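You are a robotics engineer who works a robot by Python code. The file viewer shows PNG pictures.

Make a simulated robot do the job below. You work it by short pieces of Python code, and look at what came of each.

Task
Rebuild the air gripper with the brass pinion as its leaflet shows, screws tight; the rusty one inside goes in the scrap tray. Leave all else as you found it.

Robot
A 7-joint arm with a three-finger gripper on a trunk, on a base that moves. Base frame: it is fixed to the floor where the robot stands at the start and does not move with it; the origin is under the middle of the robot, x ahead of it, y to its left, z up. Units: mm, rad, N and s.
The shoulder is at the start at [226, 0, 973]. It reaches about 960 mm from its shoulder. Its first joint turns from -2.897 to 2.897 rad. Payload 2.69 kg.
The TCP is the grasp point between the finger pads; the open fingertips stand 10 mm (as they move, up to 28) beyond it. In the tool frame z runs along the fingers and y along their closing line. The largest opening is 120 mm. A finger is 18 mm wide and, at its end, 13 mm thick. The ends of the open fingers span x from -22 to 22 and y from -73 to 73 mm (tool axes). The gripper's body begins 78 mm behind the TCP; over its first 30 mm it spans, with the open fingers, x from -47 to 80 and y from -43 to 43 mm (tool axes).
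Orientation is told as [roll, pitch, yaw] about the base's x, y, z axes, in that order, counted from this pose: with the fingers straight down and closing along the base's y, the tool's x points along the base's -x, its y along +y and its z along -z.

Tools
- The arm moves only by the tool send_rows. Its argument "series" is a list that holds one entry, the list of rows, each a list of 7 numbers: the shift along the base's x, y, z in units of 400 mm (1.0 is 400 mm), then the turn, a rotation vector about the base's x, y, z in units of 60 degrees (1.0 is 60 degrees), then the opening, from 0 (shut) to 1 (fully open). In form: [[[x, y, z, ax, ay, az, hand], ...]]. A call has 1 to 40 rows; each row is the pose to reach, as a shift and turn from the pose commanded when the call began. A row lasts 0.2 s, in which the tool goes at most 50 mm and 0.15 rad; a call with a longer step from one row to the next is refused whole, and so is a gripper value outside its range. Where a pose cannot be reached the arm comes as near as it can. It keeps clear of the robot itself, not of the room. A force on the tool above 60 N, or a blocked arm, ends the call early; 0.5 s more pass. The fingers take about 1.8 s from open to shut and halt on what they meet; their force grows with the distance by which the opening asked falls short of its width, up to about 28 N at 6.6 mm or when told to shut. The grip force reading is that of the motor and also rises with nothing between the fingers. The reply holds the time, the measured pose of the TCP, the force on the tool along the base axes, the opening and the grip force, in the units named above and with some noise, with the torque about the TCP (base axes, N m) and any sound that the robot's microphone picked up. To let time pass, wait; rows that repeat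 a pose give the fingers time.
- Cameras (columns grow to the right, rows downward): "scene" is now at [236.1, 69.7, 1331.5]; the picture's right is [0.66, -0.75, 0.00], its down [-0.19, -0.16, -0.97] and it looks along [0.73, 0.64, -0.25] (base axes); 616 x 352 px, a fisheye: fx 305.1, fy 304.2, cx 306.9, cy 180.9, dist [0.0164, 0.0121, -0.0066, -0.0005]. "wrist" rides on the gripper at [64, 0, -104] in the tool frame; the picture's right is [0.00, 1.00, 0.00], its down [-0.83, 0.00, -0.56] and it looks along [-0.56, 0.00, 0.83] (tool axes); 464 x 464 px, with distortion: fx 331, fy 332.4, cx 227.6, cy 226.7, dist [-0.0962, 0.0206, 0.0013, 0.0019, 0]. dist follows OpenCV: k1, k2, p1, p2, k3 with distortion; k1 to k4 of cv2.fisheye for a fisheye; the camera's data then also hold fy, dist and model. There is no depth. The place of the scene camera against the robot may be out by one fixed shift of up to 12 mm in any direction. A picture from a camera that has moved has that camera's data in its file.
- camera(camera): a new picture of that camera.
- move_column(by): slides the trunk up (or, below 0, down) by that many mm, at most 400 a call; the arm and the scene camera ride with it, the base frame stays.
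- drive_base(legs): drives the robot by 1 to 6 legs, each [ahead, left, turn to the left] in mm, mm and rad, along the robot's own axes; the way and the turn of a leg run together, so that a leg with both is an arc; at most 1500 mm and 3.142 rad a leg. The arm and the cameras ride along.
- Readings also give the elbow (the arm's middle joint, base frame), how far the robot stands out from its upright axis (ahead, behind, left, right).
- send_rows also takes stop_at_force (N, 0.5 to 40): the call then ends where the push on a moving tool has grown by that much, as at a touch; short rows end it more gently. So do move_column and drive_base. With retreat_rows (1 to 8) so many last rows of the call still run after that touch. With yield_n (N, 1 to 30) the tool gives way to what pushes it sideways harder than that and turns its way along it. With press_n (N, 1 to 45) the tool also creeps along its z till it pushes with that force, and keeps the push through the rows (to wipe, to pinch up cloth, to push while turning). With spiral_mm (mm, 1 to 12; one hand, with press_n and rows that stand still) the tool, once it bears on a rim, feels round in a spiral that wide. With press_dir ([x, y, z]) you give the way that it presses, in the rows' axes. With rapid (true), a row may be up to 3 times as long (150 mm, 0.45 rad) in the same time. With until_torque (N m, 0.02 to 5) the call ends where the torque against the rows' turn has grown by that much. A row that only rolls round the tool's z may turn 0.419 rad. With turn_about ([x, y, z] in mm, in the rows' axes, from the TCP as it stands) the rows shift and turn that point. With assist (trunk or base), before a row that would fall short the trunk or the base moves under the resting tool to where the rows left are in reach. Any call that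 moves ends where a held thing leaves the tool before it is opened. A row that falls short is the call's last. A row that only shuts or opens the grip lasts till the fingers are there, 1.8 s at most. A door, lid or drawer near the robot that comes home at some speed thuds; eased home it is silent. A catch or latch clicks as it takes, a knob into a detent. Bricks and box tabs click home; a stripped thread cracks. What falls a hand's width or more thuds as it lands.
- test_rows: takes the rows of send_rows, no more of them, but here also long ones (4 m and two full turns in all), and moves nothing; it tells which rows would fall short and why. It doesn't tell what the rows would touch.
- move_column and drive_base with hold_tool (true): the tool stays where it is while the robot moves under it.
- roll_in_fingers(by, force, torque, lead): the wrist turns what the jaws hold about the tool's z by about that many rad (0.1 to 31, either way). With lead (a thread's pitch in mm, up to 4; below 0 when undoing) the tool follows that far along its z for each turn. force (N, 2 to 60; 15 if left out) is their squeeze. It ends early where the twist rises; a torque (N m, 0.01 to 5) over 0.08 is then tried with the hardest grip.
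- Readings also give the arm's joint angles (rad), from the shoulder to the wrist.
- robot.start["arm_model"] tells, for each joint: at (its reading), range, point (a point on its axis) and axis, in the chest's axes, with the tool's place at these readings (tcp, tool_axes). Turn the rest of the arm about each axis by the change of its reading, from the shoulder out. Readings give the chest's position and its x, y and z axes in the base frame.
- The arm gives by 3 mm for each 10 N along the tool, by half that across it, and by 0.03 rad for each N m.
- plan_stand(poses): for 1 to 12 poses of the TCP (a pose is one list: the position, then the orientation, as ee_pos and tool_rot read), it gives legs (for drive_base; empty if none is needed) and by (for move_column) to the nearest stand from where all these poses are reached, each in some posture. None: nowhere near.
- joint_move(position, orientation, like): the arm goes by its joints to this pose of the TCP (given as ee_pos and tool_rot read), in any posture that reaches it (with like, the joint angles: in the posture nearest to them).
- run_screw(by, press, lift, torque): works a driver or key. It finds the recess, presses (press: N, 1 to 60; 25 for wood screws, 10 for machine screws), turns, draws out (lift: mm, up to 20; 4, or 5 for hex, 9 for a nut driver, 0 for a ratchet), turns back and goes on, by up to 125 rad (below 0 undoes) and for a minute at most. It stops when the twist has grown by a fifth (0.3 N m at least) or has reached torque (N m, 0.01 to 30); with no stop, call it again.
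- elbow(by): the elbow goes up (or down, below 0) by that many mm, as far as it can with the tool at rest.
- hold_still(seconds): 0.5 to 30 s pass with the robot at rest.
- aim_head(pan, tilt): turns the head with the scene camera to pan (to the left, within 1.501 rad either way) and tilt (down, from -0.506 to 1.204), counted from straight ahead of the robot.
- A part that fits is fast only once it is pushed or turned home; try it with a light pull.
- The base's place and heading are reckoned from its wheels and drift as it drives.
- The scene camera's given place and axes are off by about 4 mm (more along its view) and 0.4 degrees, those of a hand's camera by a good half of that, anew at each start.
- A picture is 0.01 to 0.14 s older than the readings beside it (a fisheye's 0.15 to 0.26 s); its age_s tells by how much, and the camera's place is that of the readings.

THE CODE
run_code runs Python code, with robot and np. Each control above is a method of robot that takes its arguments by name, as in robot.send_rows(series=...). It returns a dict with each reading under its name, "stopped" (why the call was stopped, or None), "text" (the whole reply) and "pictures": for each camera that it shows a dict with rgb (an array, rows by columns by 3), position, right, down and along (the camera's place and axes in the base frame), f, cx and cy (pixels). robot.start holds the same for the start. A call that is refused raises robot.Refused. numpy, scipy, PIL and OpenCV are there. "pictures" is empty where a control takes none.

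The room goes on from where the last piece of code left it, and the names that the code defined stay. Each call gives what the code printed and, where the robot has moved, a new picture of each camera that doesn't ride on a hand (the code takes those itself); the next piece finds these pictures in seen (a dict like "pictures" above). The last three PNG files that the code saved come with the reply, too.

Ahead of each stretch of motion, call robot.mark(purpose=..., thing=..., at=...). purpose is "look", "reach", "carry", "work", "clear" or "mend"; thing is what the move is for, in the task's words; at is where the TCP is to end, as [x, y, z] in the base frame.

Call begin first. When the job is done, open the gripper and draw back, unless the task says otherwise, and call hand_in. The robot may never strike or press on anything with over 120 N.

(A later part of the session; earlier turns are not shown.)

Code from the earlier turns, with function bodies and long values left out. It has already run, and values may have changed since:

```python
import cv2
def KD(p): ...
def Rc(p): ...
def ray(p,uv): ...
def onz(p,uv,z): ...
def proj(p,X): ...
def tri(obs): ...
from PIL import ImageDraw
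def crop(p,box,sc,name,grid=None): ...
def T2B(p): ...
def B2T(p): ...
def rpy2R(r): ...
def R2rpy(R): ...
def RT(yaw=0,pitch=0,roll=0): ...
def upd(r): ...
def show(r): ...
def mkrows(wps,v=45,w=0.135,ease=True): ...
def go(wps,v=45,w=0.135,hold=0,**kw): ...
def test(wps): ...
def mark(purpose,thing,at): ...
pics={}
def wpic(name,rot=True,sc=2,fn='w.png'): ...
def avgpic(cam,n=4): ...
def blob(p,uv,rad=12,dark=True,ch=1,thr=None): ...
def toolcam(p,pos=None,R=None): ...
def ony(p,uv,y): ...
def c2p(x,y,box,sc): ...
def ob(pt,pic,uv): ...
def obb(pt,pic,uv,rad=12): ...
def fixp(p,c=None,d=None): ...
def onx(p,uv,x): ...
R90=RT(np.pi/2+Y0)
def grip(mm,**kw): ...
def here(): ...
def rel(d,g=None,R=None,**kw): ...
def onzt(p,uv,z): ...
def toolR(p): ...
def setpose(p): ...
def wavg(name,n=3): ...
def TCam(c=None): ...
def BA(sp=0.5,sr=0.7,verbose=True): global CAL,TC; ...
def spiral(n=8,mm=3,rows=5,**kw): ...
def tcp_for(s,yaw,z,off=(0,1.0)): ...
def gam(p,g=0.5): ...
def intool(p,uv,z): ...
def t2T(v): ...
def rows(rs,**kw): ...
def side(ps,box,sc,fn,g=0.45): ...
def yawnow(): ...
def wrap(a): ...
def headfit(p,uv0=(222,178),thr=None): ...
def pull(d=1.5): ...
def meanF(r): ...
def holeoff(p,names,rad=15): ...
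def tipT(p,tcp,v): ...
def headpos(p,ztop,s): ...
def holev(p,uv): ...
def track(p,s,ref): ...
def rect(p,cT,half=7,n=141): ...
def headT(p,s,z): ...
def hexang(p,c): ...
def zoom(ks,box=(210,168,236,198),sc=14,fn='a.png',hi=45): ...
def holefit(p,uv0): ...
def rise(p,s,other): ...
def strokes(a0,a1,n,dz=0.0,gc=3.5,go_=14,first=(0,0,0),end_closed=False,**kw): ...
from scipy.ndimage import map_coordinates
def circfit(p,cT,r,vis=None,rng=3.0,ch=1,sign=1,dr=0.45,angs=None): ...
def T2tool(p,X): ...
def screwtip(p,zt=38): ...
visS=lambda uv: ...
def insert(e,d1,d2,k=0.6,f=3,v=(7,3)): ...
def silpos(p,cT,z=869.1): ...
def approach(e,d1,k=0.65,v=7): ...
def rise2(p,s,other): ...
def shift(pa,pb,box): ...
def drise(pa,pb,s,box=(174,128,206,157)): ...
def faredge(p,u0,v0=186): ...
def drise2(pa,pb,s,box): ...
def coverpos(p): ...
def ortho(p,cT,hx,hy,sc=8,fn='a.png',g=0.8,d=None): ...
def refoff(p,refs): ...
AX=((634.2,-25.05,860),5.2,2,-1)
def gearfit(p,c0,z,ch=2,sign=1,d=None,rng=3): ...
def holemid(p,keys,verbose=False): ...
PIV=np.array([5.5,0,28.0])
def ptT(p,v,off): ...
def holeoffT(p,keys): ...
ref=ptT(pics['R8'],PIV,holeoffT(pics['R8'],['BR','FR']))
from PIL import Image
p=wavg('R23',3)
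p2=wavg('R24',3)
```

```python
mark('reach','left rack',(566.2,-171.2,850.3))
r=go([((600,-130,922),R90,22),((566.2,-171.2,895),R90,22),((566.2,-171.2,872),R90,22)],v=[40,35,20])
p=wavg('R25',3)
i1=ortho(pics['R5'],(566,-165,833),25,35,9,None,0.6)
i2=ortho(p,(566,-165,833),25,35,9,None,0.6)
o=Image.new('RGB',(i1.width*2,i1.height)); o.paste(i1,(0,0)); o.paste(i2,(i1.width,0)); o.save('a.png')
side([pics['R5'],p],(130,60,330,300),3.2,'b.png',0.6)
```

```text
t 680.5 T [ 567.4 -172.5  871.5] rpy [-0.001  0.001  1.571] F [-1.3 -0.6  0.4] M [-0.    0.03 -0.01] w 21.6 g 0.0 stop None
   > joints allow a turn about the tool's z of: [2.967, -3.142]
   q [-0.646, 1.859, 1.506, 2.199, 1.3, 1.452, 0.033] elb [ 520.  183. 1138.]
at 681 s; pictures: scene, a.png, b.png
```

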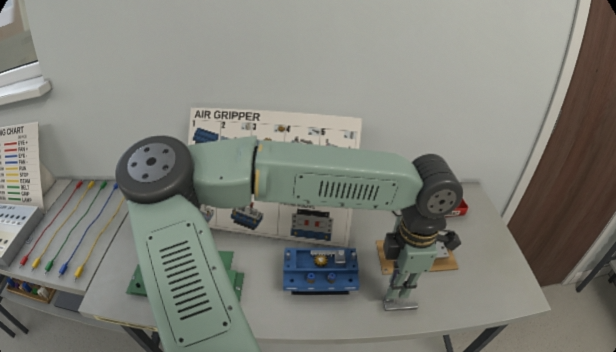

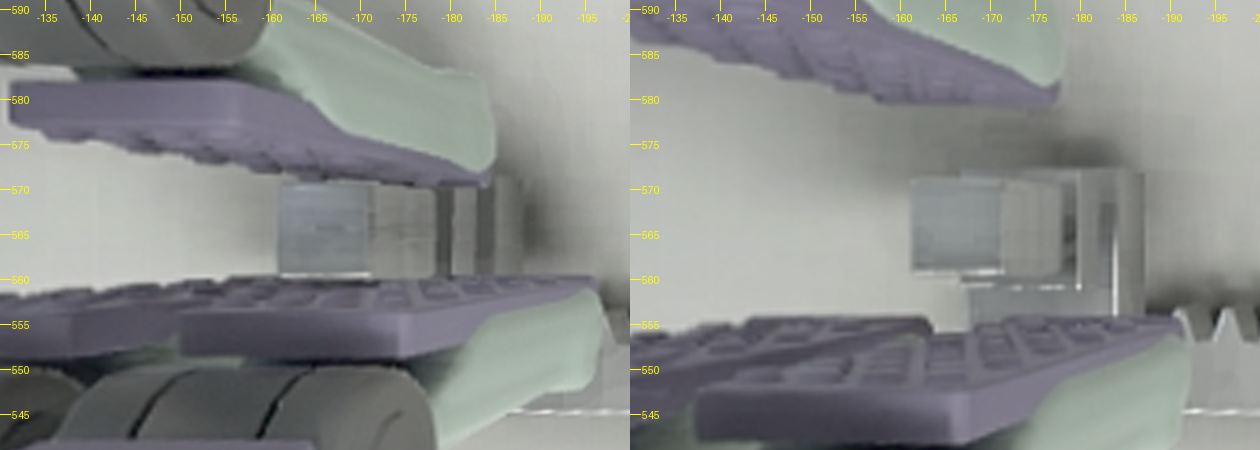

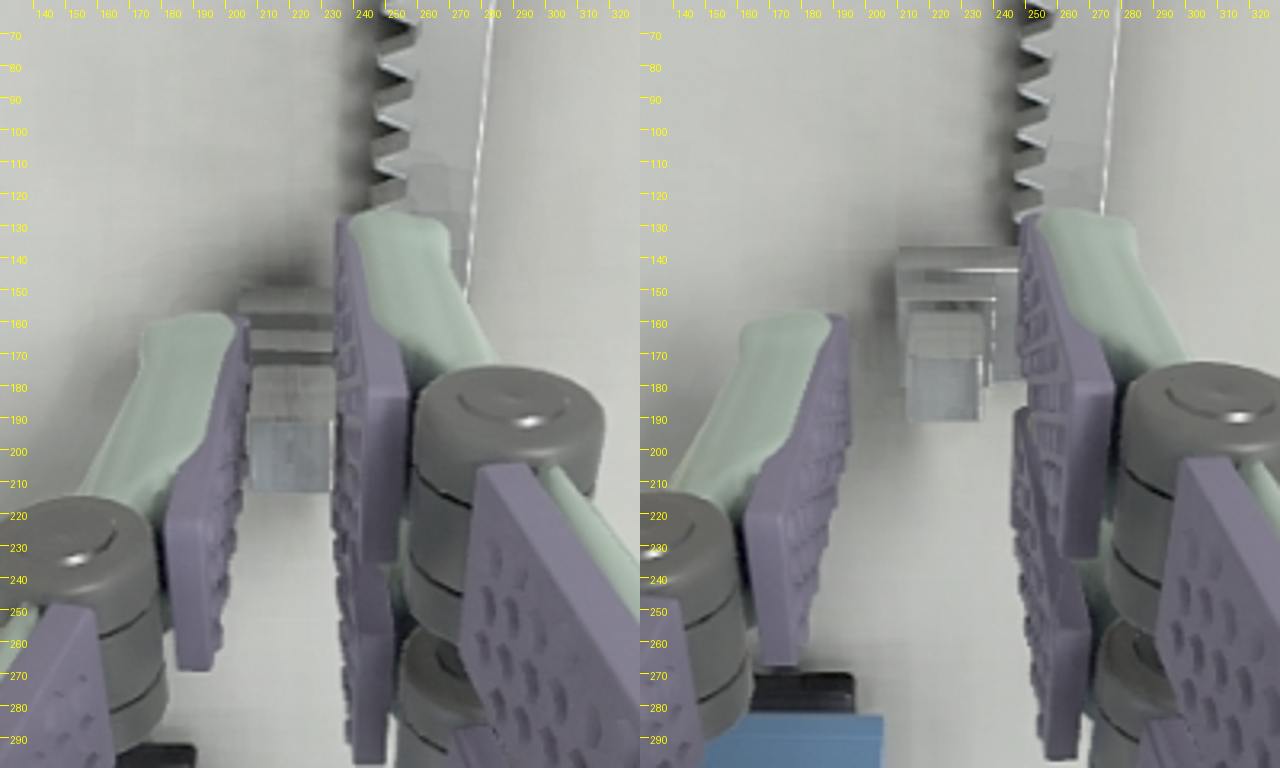

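```python
r=go([((566.9,-171.6,850.3),R90,22)],v=12,stop_at_force=5)
p=wavg('R26',3)
side([pics['R5'],p],(130,60,330,300),3.2,'b.png',0.6)
```

```text
t 681.9 T [ 566.1 -171.5  850.4] rpy [0.002 0.002 1.579] F [0.7 0.4 0.3] M [-0.   -0.01 -0.03] w 21.6 g 0.1 stop None
   > joints allow a turn about the tool's z of: [2.967, -3.142]
   q [-0.642, 1.838, 1.552, 2.215, 1.344, 1.424, 0.012] elb [ 522.  187. 1131.]
at 682 s; pictures: scene, b.png
```

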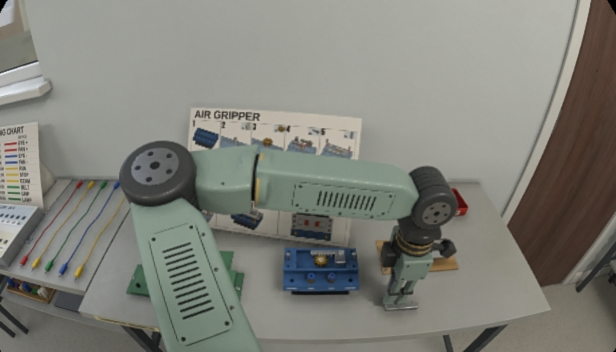

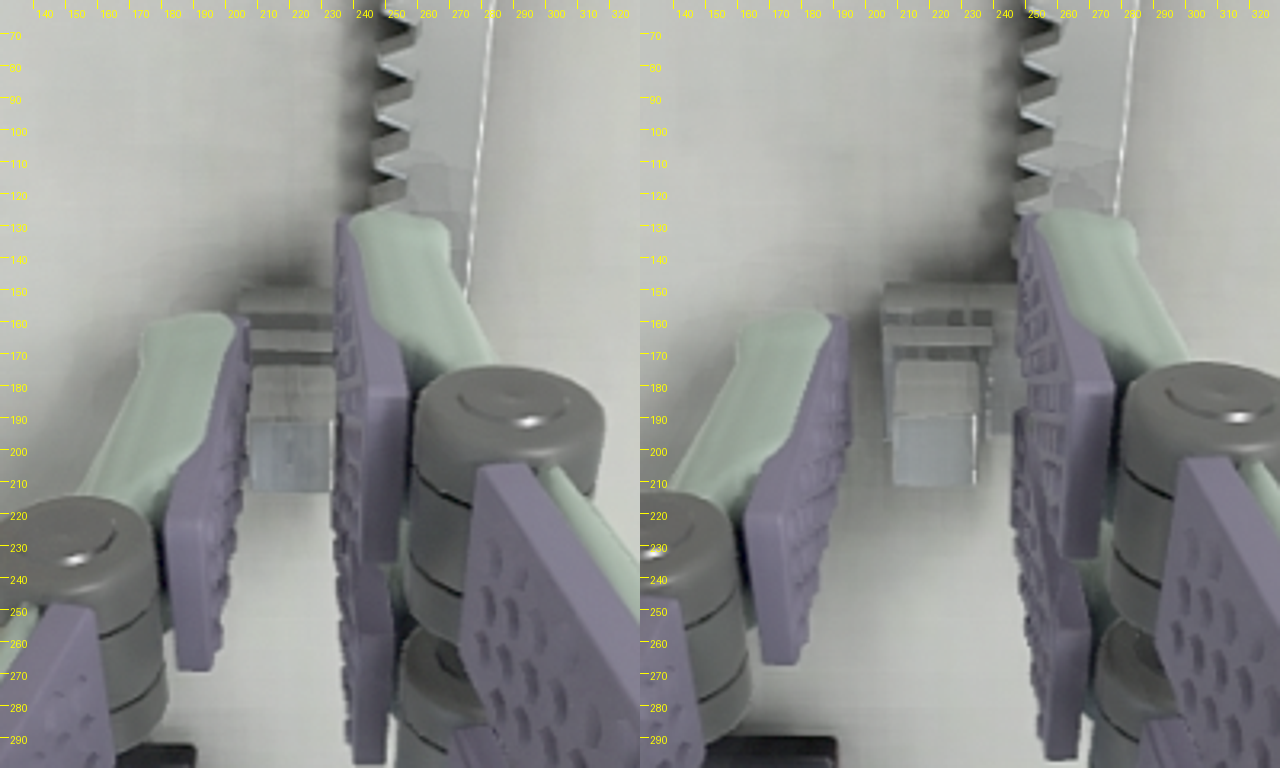

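```python
r=grip(0)
p=wavg('R27',3)
mark('carry','left rack',(634.6,8.8,898.3))
Rl=RT(np.pi/2+0.004)
r=go([((566.5,-171,875),R90,None),((575,-150,940),R90,None),((625,-10,942),R90,None),((634.5,8.5,932),R90,None),((634.5,8.5,916),R90,None)],v=[20,35,40,20,10])
p2=wavg('R28',3)
side([pics['R3'],p,p2],(150,40,310,280),3.0,'b.png',0.6)
```

```text
t 682.7 T [ 565.9 -171.5  850.3] rpy [0.002 0.002 1.579] F [-0.   0.5  0.4] M [-0.04  0.02  0.02] w 11.2 g 28.2 stop None
   > mean force: [0.1, 0.01, 0.23]
   > joints allow a turn about the tool's z of: [2.967, -3.142]
   q [-0.642, 1.838, 1.552, 2.215, 1.344, 1.424, 0.012] elb [ 522.  187. 1131.]
t 686.0 T [635.1   8.7 915.9] rpy [-0.002  0.002  1.571] F [-1.   0.3 -1.4] M [ 0.03 -0.02 -0.02] w 11.2 g 27.3 stop None
   > joints allow a turn about the tool's z of: [2.443, -3.665]
   q [-1.08, 1.794, 1.374, 2.082, 1.279, 1.63, 0.546] elb [ 418.  297. 1121.]
at 686 s; pictures: scene, b.png
```

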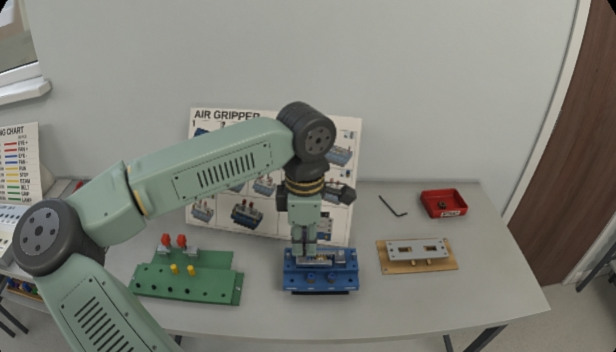

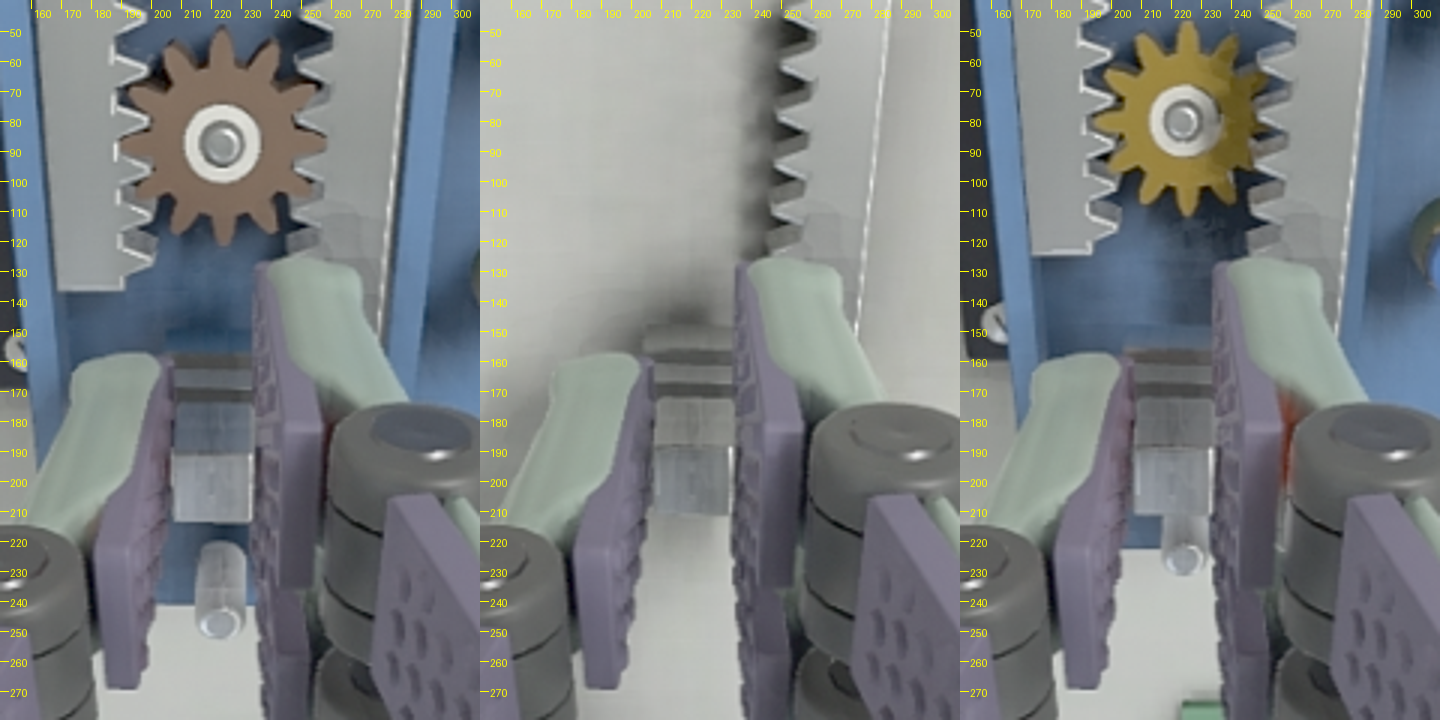

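```python
side([pics['R3'],pics['R28']],(130,0,330,280),3.4,'b.png',0.6)
for k in ['R3','R4','R28']:
    q=pics[k]; c,s=circfit(q,AX[0],AX[1],ch=AX[2],sign=AX[3]); print(k,c,s,T2tool(q,c))
```

```text
R3 [633.96 -25.21 860.  ] 0.5 [34.04  1.28 39.  ]
R4 [633.8  -25.05 860.  ] 0.5 [34.25  0.79 51.95]
R28 [633.88 -25.69 860.  ] 0.4946231873793535 [33.71  1.45 56.66]
at 686 s; pictures: b.png
```

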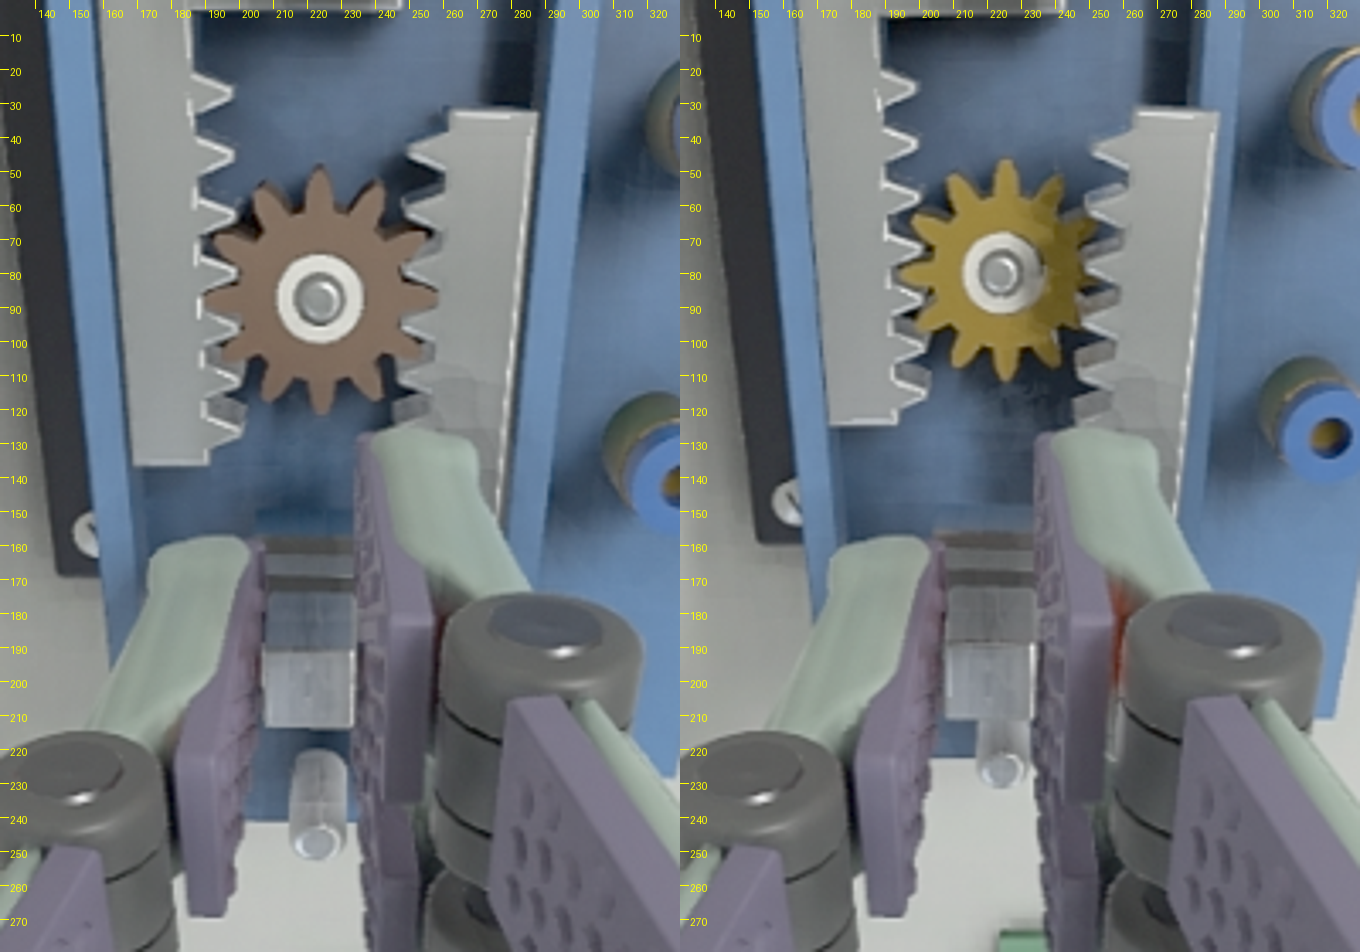

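```python
def orthot(p,c,hx,hy,sc=10,g=0.7):
    """tool-frame view on the tool level c[2]; x up, y right"""
    xs=c[0]+hx-(np.arange(int(2*hx*sc))+.5)/sc; ys=c[1]-hy+(np.arange(int(2*hy*sc))+.5)/sc
    Xg,Yg=np.meshgrid(xs,ys,indexing='ij'); P=np.c_[Xg.ravel(),Yg.ravel(),np.full(Xg.size,c[2])]
    PB=(p['pt']+0.5*p['d'])+P@p['Rt'].T
    uv=proj(fixp(p),PB).astype(np.float32)
    im=Image.fromarray(cv2.remap(gam(p,g)['rgb'],uv[:,0].reshape(Xg.shape),uv[:,1].reshape(Xg.shape),cv2.INTER_CUBIC))
    dr=ImageDraw.Draw(im)
    for x in range(int(np.ceil((c[0]-hx)/5)*5),int(c[0]+hx),5):
        v=(c[0]+hx-x)*sc; dr.line([(0,v),(10,v)],fill=(255,255,0)); dr.text((12,v-5),str(x),fill=(255,255,0))
    for y in range(int(np.ceil((c[1]-hy)/5)*5),int(c[1]+hy),5):
        u=(y-c[1]+hy)*sc; dr.line([(u,0),(u,10)],fill=(255,255,0)); dr.text((u-8,12),str(y),fill=(255,255,0))
    return im
def cat(ims,fn):
    o=Image.new('RGB',(sum(i.width for i in ims),max(i.height for i in ims))); x=0
    for i in ims: o.paste(i,(x,0)); x+=i.width
    o.save(fn)
cat([orthot(pics['R3'],(36,16,38.5),22,12,20),orthot(pics['R4'],(36,16,38.5),22,12,20),orthot(pics['R28'],(36,16,38.5),22,12,20)],'a.png')
cat([orthot(pics['R3'],(-4,0,16.5),12,10,20),orthot(pics['R4'],(-4,0,16.5),12,10,20),orthot(pics['R28'],(-4,0,16.5),12,10,20)],'b.png')
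```

```text
at 686 s; pictures: a.png, b.png
```

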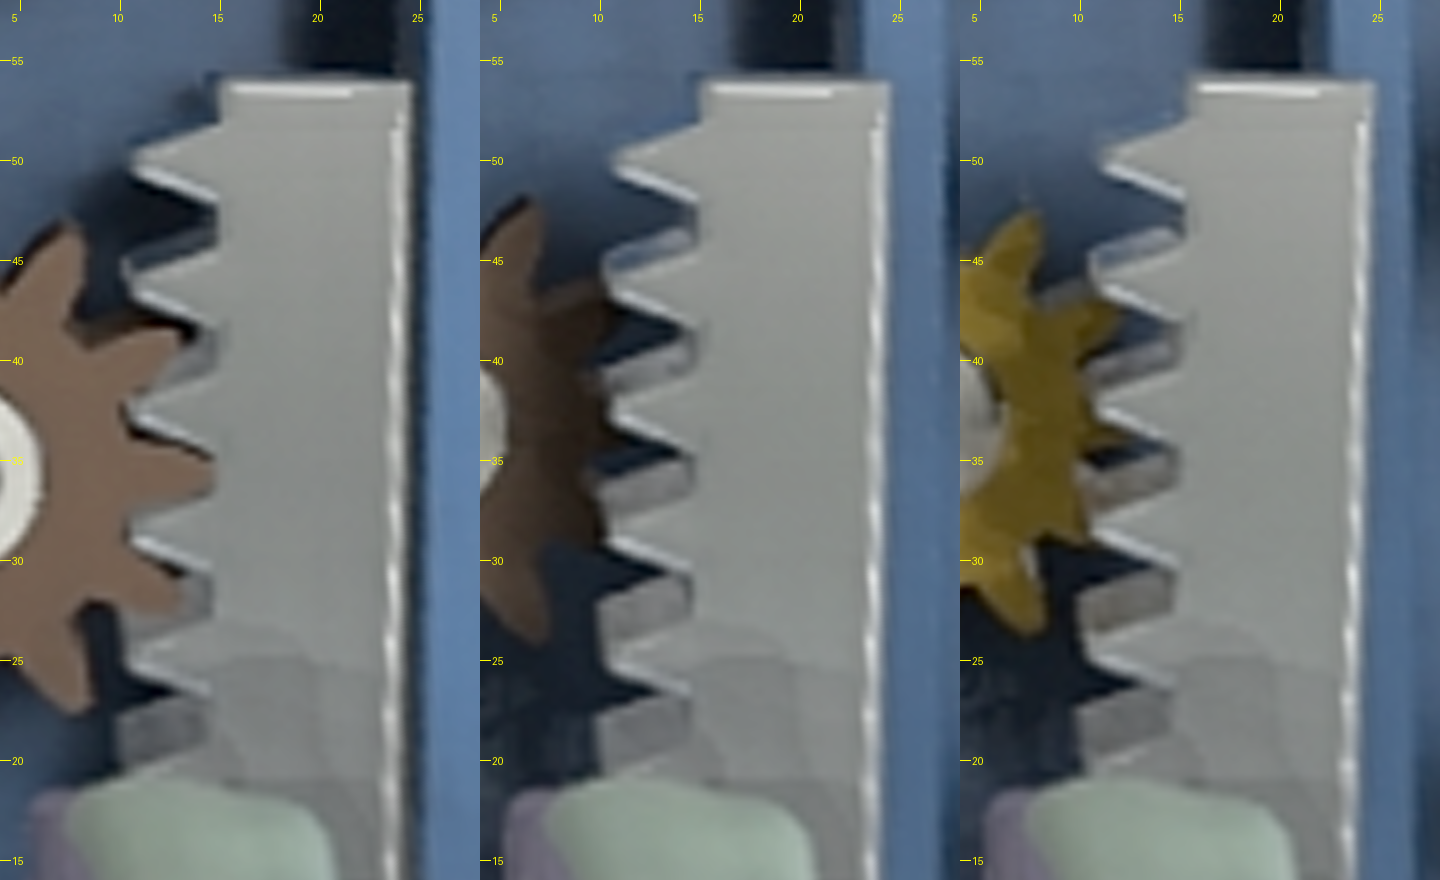

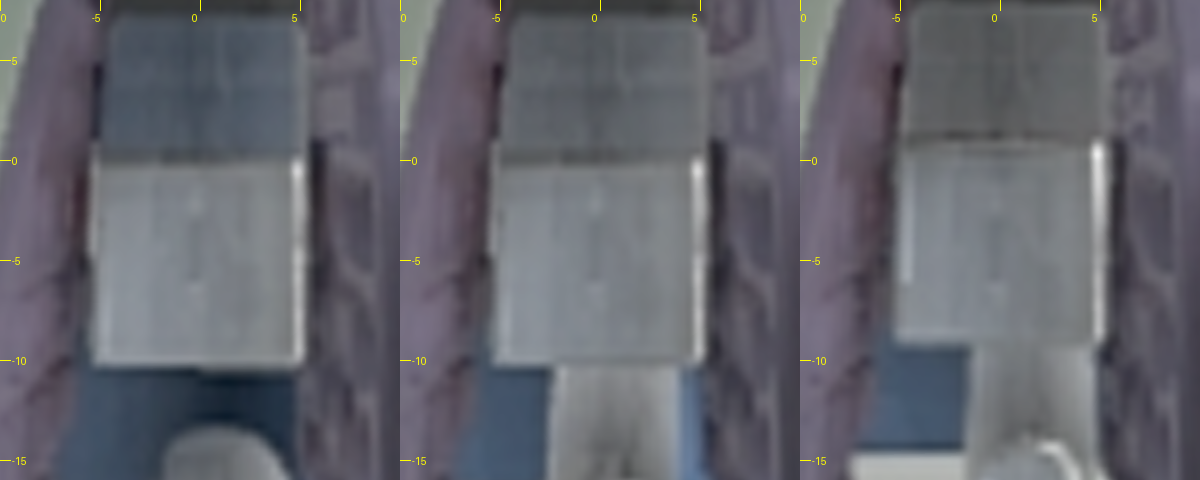

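```python
def edget(p,z,x0,x1,y0,y1,sign,ch=None,n=30):
    """edge along tool x on the tool level z: returns y at x=35 and slope"""
    a=np.log(p['rgb'].astype(float)+10); a=a.mean(2) if ch is None else (a[...,ch] if np.ndim(ch)==0 else a@np.array(ch))
    xs=np.linspace(x0,x1,n); ys=np.arange(y0,y1,0.05); out=[]
    for x in xs:
        P=np.c_[np.full(len(ys),x),ys,np.full(len(ys),z)]; uv=proj(fixp(p),(p['pt']+0.5*p['d'])+P@p['Rt'].T)
        s=map_coordinates(a,[uv[:,1],uv[:,0]],order=3); g=sign*np.gradient(s); g=np.convolve(g,np.ones(7)/7,'same'); out.append(ys[g.argmax()])
    out=np.array(out); k=np.polyfit(xs-35,out,1); res=out-np.polyval(k,xs-35); m=abs(res)<max(0.12,2*np.median(abs(res))); k=np.polyfit(xs[m]-35,out[m],1)
    return round(k[1],2),round(k[0],4),round(float(np.std(res[m])),3)
cat([orthot(pics['R3'],(36,0,38.3),24,34,10),orthot(pics['R28'],(36,0,55.9),24,34,10)],'a.png')
print('R3 rack edge',edget(pics['R3'],38.5,20,52,23.5,25.5,-1,0))
print('R28 rack edge',edget(pics['R28'],40.3,20,52,23.5,26,-1,0))
for k,z in (('R3',38.3),('R4',51.25),('R28',55.9)):
    print(k,'right rack back edge',edget(pics[k],z+0.3,18,52,-25,-20,1,(1,0,-1)),'body back edge',edget(pics[k],z,15,52,-31,-25,1,2))
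```

```text
R3 rack edge (np.float64(24.37), np.float64(0.0145), 0.053)
R28 rack edge (np.float64(24.52), np.float64(0.022), 0.046)
R3 right rack back edge (np.float64(-22.39), np.float64(0.0072), 0.05) body back edge (np.float64(-27.75), np.float64(0.0069), 0.044)
R4 right rack back edge (np.float64(-22.87), np.float64(0.0069), 0.058) body back edge (np.float64(-28.24), np.float64(0.007), 0.04)
R28 right rack back edge (np.float64(-22.93), np.float64(-0.0028), 0.062) body back edge (np.float64(-28.08), np.float64(-0.0035), 0.053)
at 686 s; pictures: a.png
```

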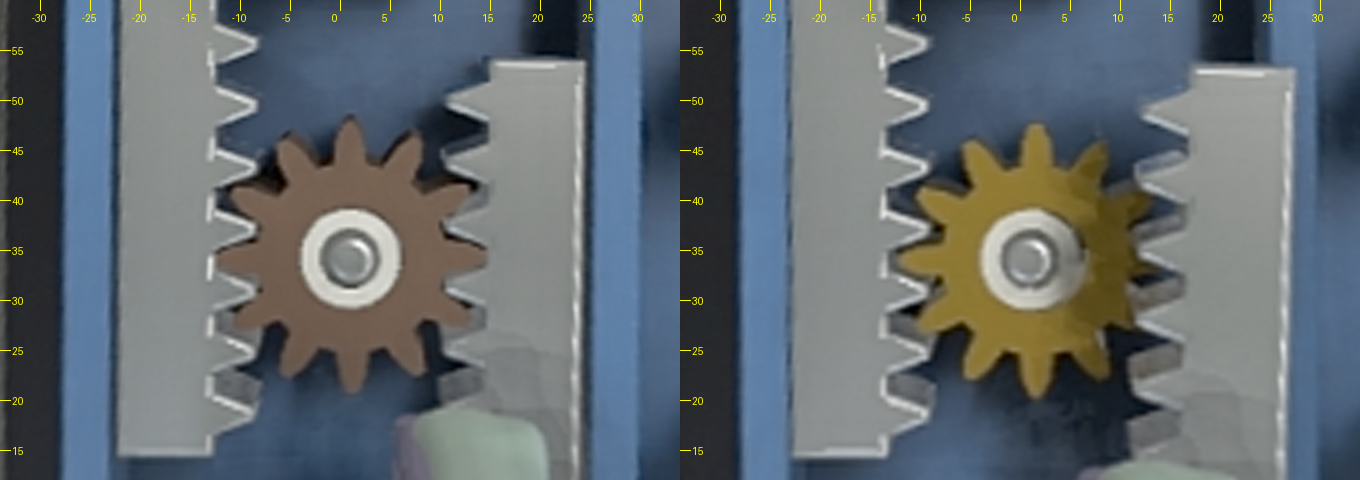

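```python
def rackL(p):
    z=T2tool(p,(634.2,-25.05,860.0))[2]
    c,s=circfit(p,AX[0],AX[1],ch=AX[2],sign=AX[3]); t=T2tool(p,c)
    re=edget(p,40.3,20,52,23.5,26,-1,0); be=edget(p,z-0.7,15,52,-31,-25,1,2)
    print('axle in tool',t,'rack edge',re,'back edge',be,'diff',round(re[0]-be[0],2),'angle',round(re[1]-be[1],4),'to go down',round(z-40.8,1))
rackL(pics['R28'])
r=go([(here()+np.array([-0.7,0,-3.0]),RT(1.571+0.023),None)],v=2.5,stop_at_force=2.5)
p=wavg('R29',3); rackL(p)
z=T2tool(p,(634.2,-25.05,860.0))[2]
cat([orthot(pics['R3'],(36,0,38.3),24,34,10),orthot(p,(36,0,z-0.7),24,34,10)],'a.png')
```

```text
axle in tool [33.71  1.45 56.66] rack edge (np.float64(24.52), np.float64(0.022), 0.046) back edge (np.float64(-28.08), np.float64(-0.0032), 0.05) diff 52.6 angle 0.0252 to go down 15.9
t 687.3 T [634.8   7.7 913.1] rpy [-0.001 -0.003  1.591] F [-0.4  0.1 -1.2] M [0.   0.   0.02] w 11.2 g 27.8 stop None
   > joints allow a turn about the tool's z of: [2.443, -3.665]
   q [-1.082, 1.792, 1.381, 2.087, 1.286, 1.623, 0.524] elb [ 418.  299. 1121.]
axle in tool [33.78  0.74 53.06] rack edge (np.float64(24.51), np.float64(0.0221), 0.047) back edge (np.float64(-28.06), np.float64(0.0176), 0.045) diff 52.57 angle 0.0045 to go down 12.3
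at 687 s; pictures: scene, a.png
```

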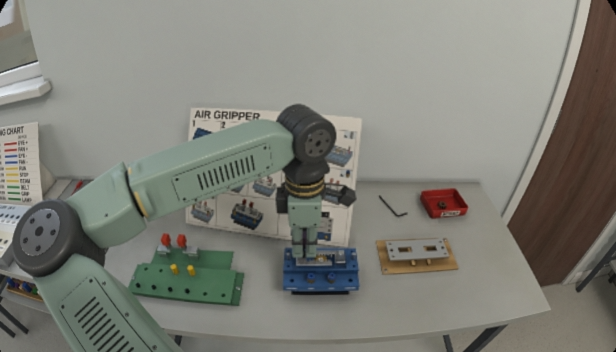

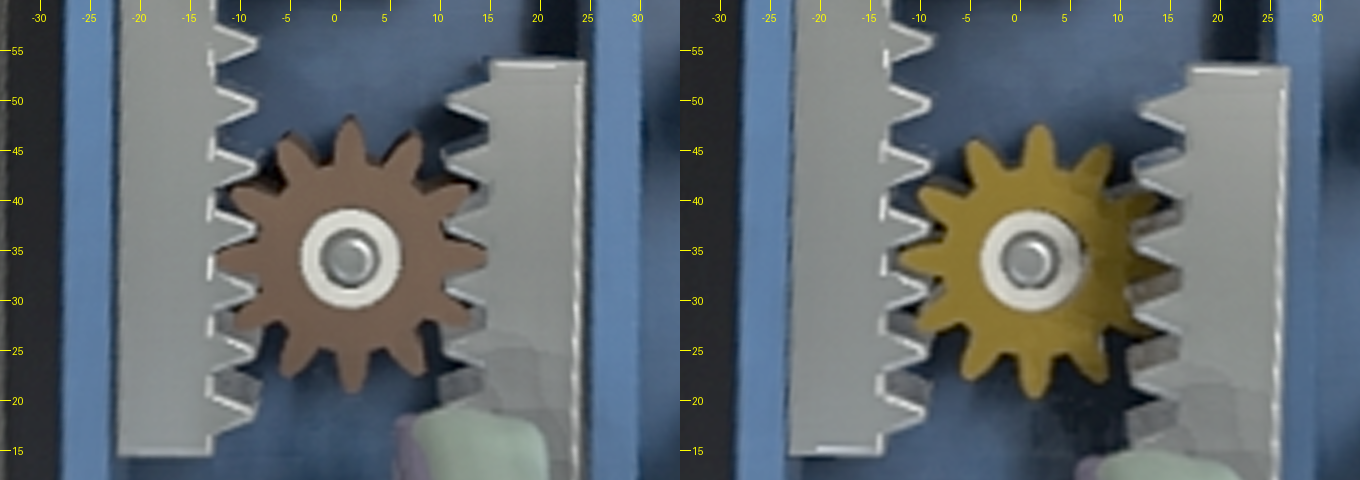

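```python
r=go([(here()+np.array([0,0.2,-3.5]),None,None)],v=1.5,stop_at_force=2)
p=wavg('R30',3); rackL(p)
z=T2tool(p,(634.2,-25.05,860.0))[2]
cat([orthot(pics['R3'],(36,0,38.3),24,34,10),orthot(p,(36,0,z-0.7),24,34,10)],'a.png')
side([pics['R29'],p],(130,0,330,280),3.4,'b.png',0.6)
```

```text
t 688.7 T [633.5   9.5 912.1] rpy [-0.003 -0.003  1.591] F [ 0.6 -0.4 -1.6] M [ 0.01 -0.    0.02] w 11.2 g 27.7 stop stopped in row 5: the force on the tool changed by as much as was asked; the commanded pose now lies on the row's line, as far along as the tool got
   > joints allow a turn about the tool's z of: [2.443, -3.665]
   > stopped in row 5: the force on the tool changed by as much as was asked; the commanded pose now lies on the row's line, as far along as the tool got
   q [-1.084, 1.791, 1.384, 2.091, 1.288, 1.62, 0.524] elb [ 416.  298. 1119.]
axle in tool [33.88  0.93 51.76] rack edge (np.float64(24.82), np.float64(0.0236), 0.038) back edge (np.float64(-28.59), np.float64(0.0164), 0.039) diff 53.41 angle 0.0072 to go down 11.0
at 689 s; pictures: scene, a.png, b.png
```

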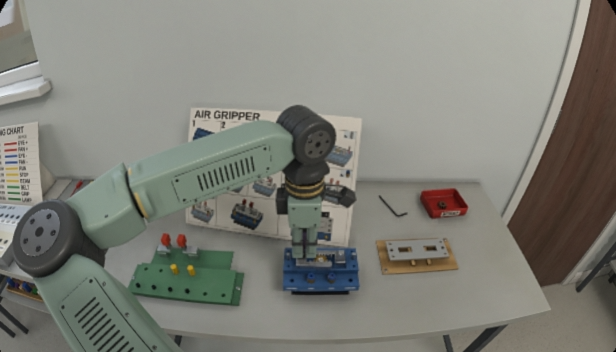

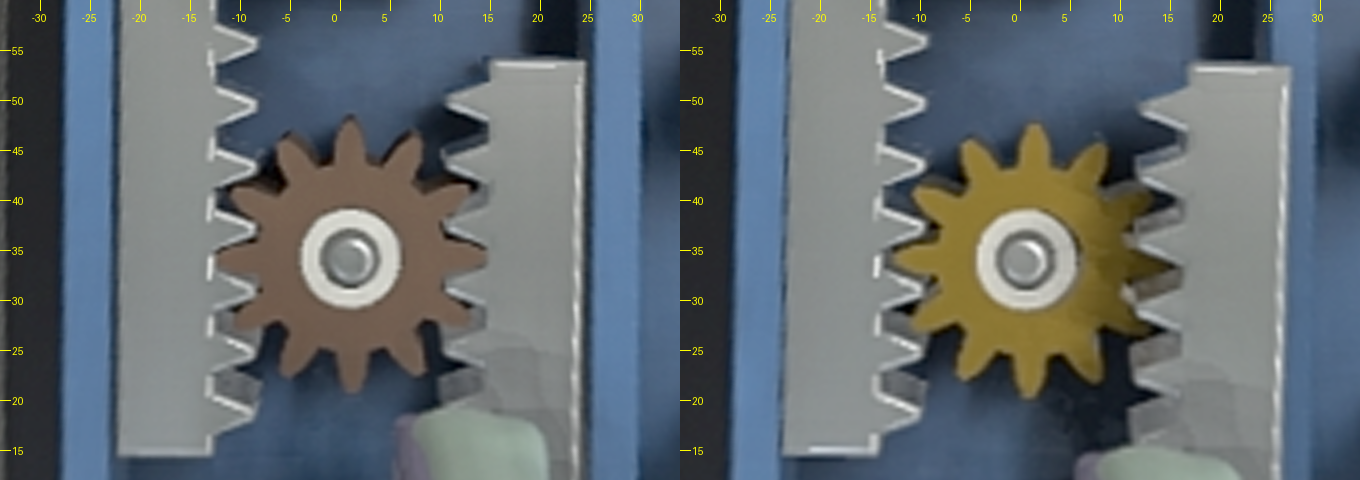

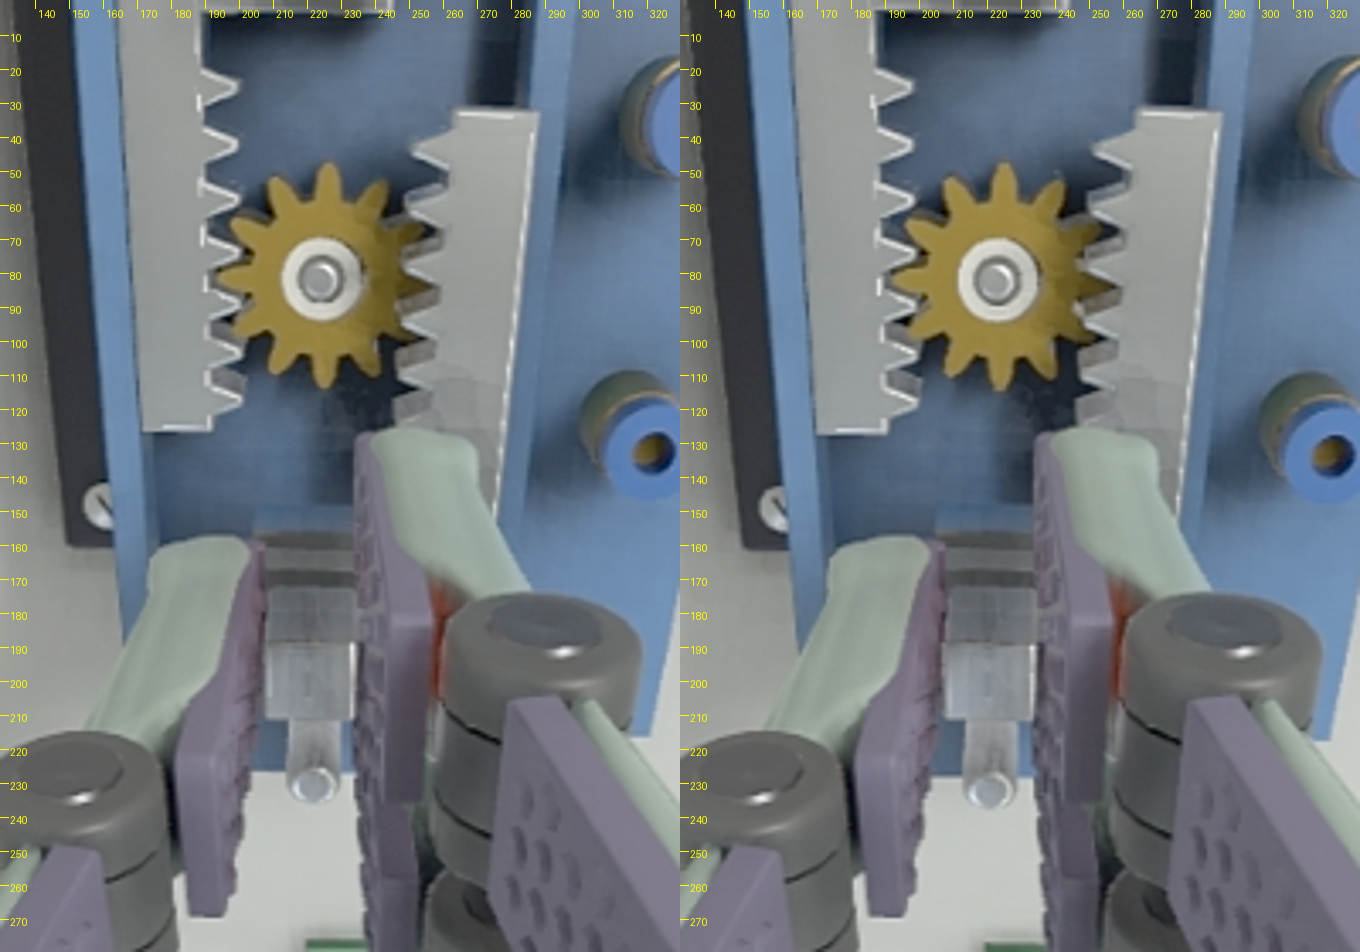

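```python
r=go([(here()+np.array([0.55,0,0.0]),RT(1.571+0.026),None)],v=1.5,hold=1)
p=wavg('R31',3); rackL(p)
z=T2tool(p,(634.2,-25.05,860.0))[2]
cat([orthot(pics['R3'],(36,0,38.3),24,34,10),orthot(p,(36,0,z-0.7),24,34,10)],'a.png')
cat([orthot(pics[k],(36,16,40.3),22,12,20) for k in ('R29','R30','R31')],'b.png')
```

```text
t 689.3 T [633.5   8.9 912.7] rpy [ 0.007 -0.002  1.599] F [-0.3 -0.2 -0.7] M [-0.01 -0.06  0.03] w 11.2 g 27.9 stop None
   > joints allow a turn about the tool's z of: [2.443, -3.665]
   q [-1.079, 1.792, 1.384, 2.08, 1.281, 1.625, 0.518] elb [ 418.  296. 1120.]
axle in tool [33.59  1.18 52.87] rack edge (np.float64(24.82), np.float64(0.0238), 0.037) back edge (np.float64(-27.83), np.float64(0.0275), 0.052) diff 52.65 angle -0.0037 to go down 12.1
at 689 s; pictures: scene, a.png, b.png
```

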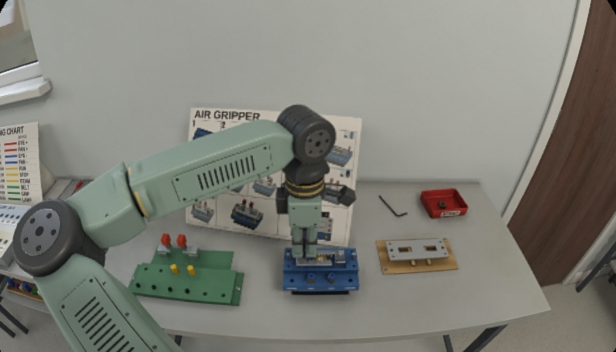

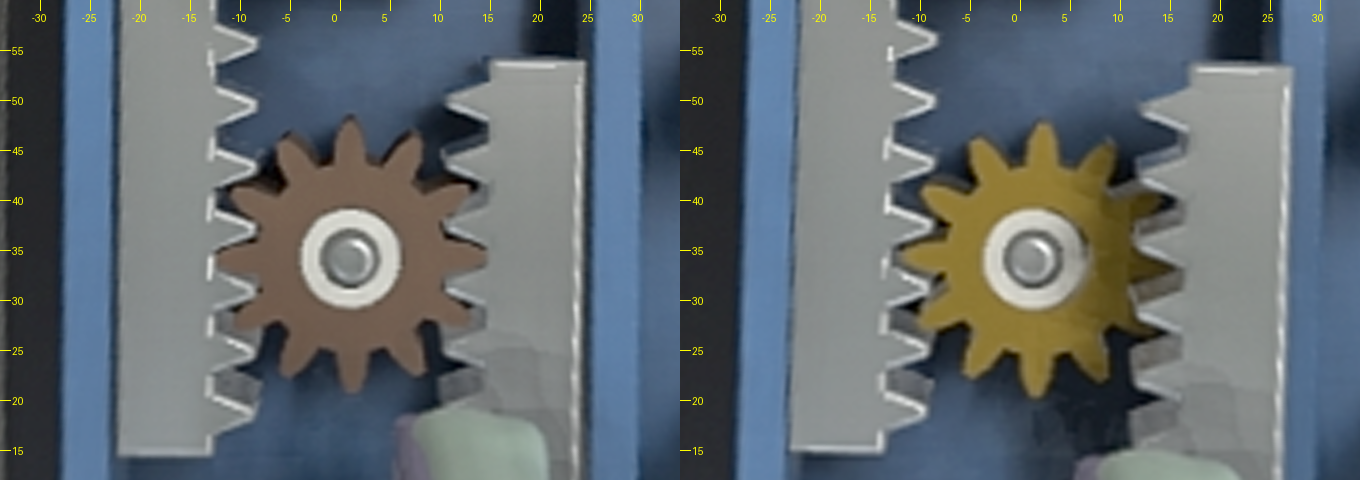

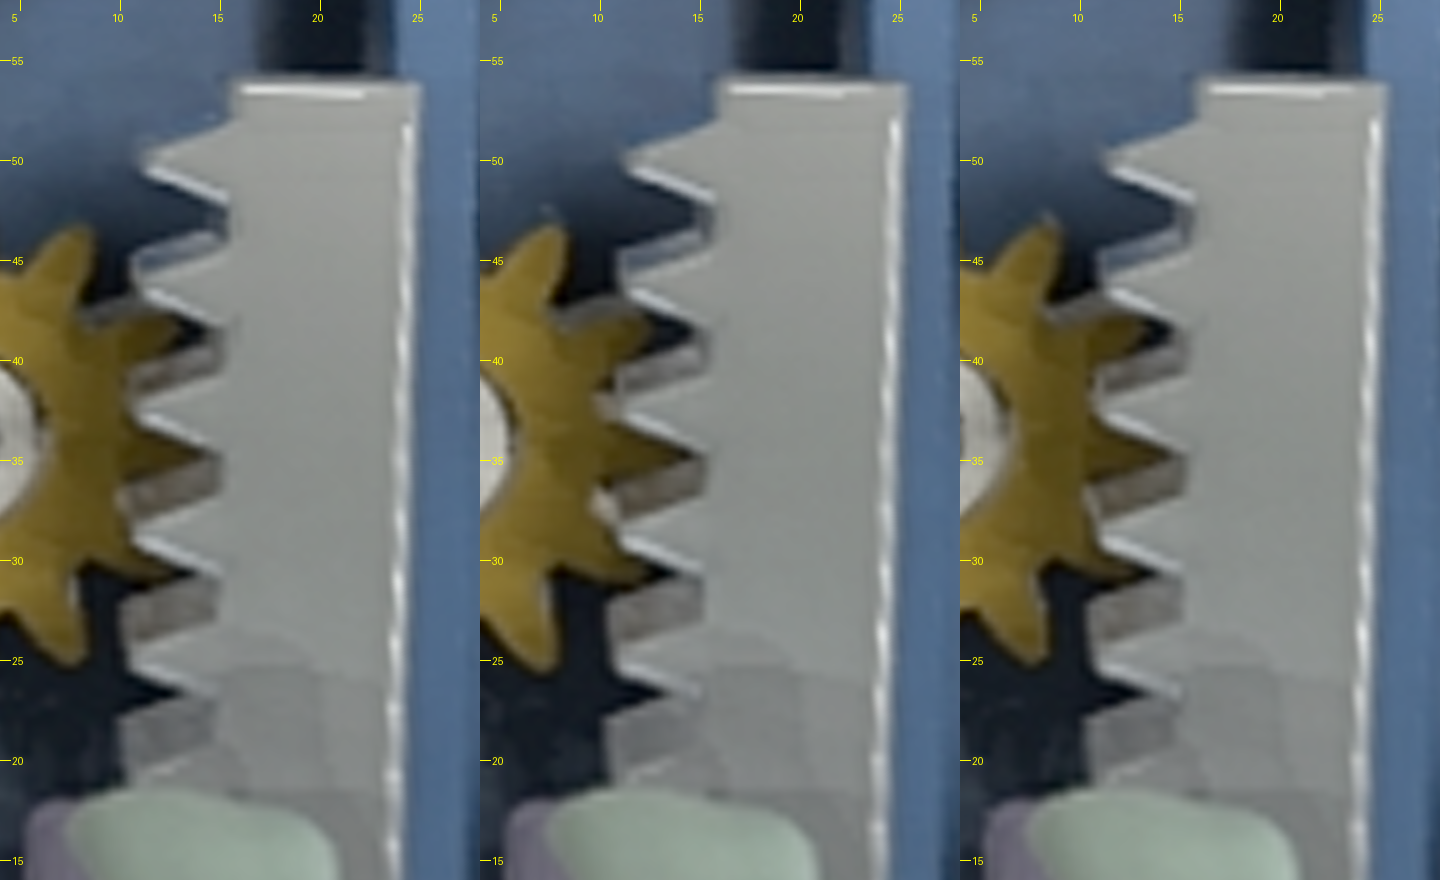

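```python
r=go([(here()+np.array([0.3,0.25,-2.0]),None,None)],v=1.2,stop_at_force=2)
p=wavg('R32',3); rackL(p)
z=T2tool(p,(634.2,-25.05,860.0))[2]
cat([orthot(pics['R3'],(36,0,38.3),24,34,10),orthot(p,(36,0,z-0.7),24,34,10)],'a.png')
cat([orthot(pics[k],(36,16,40.3),22,12,20) for k in ('R30','R31','R32')],'b.png')
```

```text
t 691.0 T [635.3  10.1 909.9] rpy [0.009 0.    1.599] F [-0.9 -0.3  0.8] M [-0.02  0.02 -0.05] w 11.2 g 28.1 stop stopped in row 4: the force on the tool changed by as much as was asked; the commanded pose now lies on the row's line, as far along as the tool got
   > joints allow a turn about the tool's z of: [2.443, -3.665]
   > stopped in row 4: the force on the tool changed by as much as was asked; the commanded pose now lies on the row's line, as far along as the tool got
   q [-1.077, 1.791, 1.389, 2.079, 1.285, 1.623, 0.52] elb [ 421.  296. 1121.]
axle in tool [33.63  2.73 50.49] rack edge (np.float64(24.78), np.float64(0.0237), 0.046) back edge (np.float64(-26.9), np.float64(0.0262), 0.053) diff 51.68 angle -0.0025 to go down 9.7
at 691 s; pictures: scene, a.png, b.png
```

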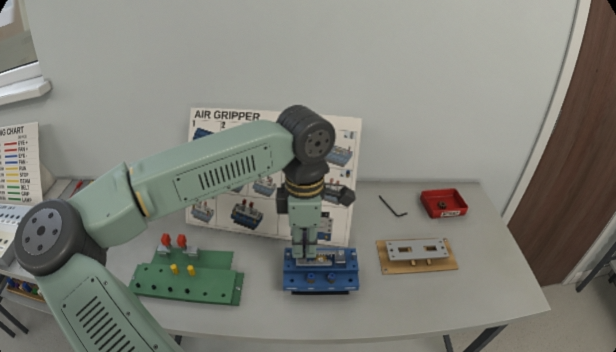

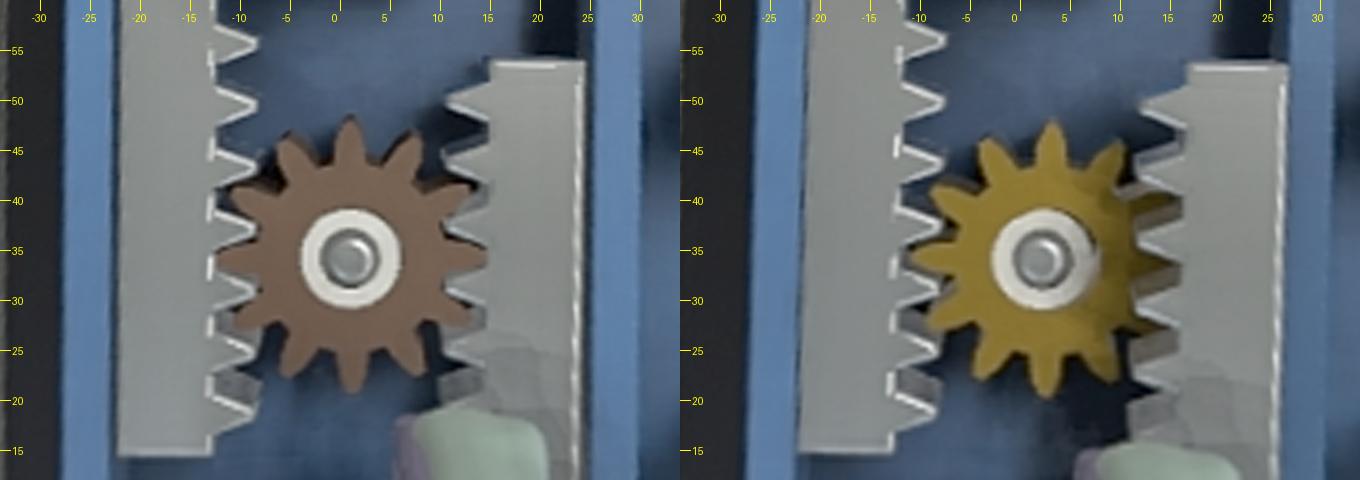

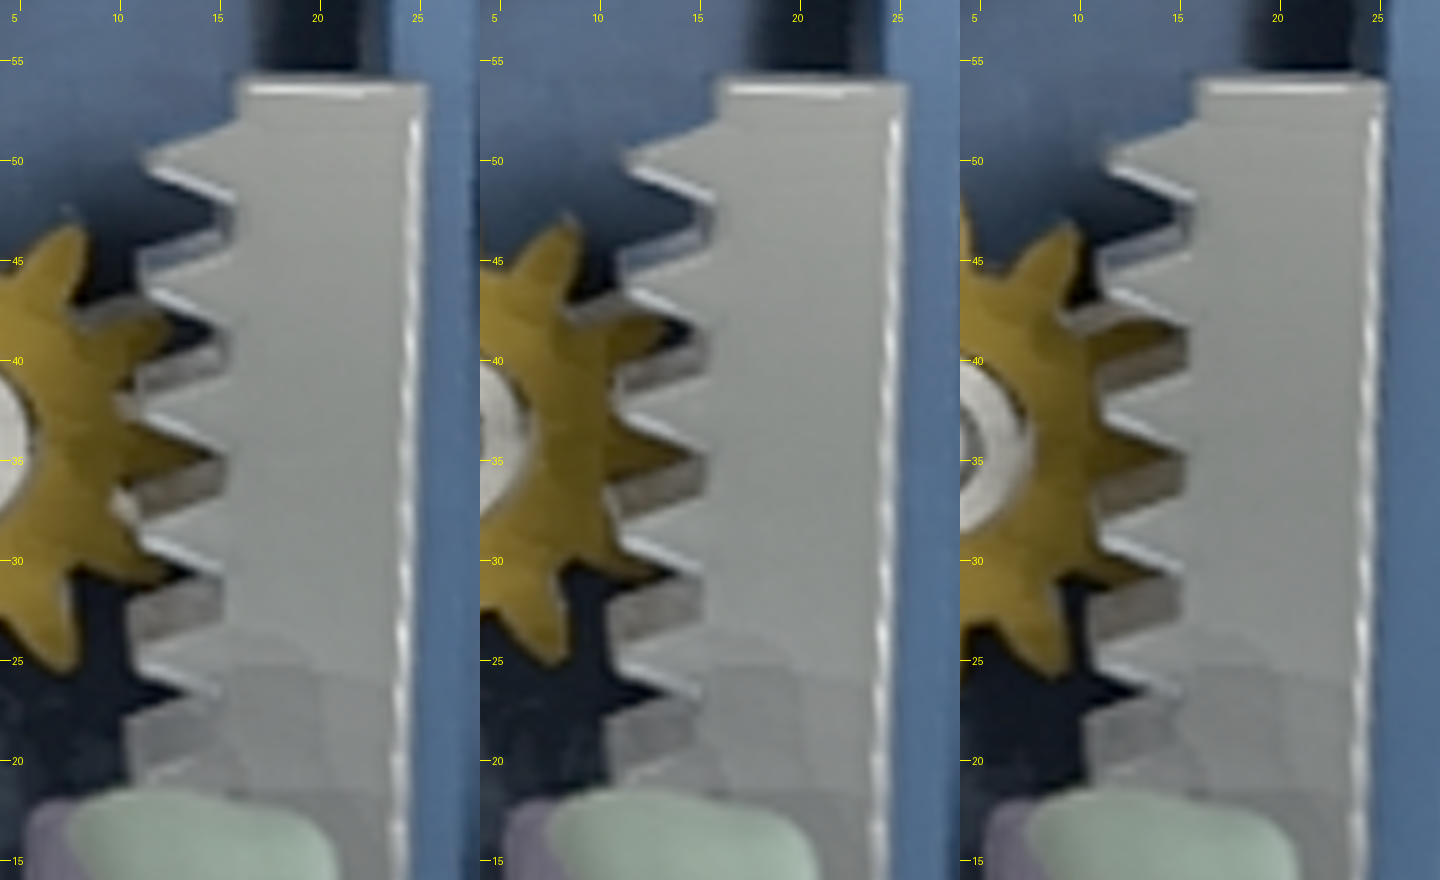

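```python
r=go([(here()+np.array([-0.8,0.3,0.2]),None,None)],v=1.2,hold=1)
p=wavg('R33',3); rackL(p)
z=T2tool(p,(634.2,-25.05,860.0))[2]
cat([orthot(pics['R3'],(36,0,38.3),24,34,10),orthot(p,(36,0,z-0.7),24,34,10)],'a.png')
cat([orthot(pics[k],(36,16,40.3),22,12,20) for k in ('R31','R32','R33')],'b.png')
```

```text
t 691.4 T [634.1   9.3 909.7] rpy [0.007 0.    1.599] F [-0.7 -0.3  0.6] M [-0.02  0.01  0.03] w 11.2 g 27.6 stop None
   > joints allow a turn about the tool's z of: [2.443, -3.665]
   q [-1.08, 1.791, 1.389, 2.082, 1.285, 1.621, 0.518] elb [ 419.  299. 1118.]
axle in tool [33.75  1.83 50.13] rack edge (np.float64(24.79), np.float64(0.0236), 0.04) back edge (np.float64(-27.72), np.float64(0.0257), 0.04) diff 52.51 angle -0.0021 to go down 9.3
at 691 s; pictures: scene, a.png, b.png
```

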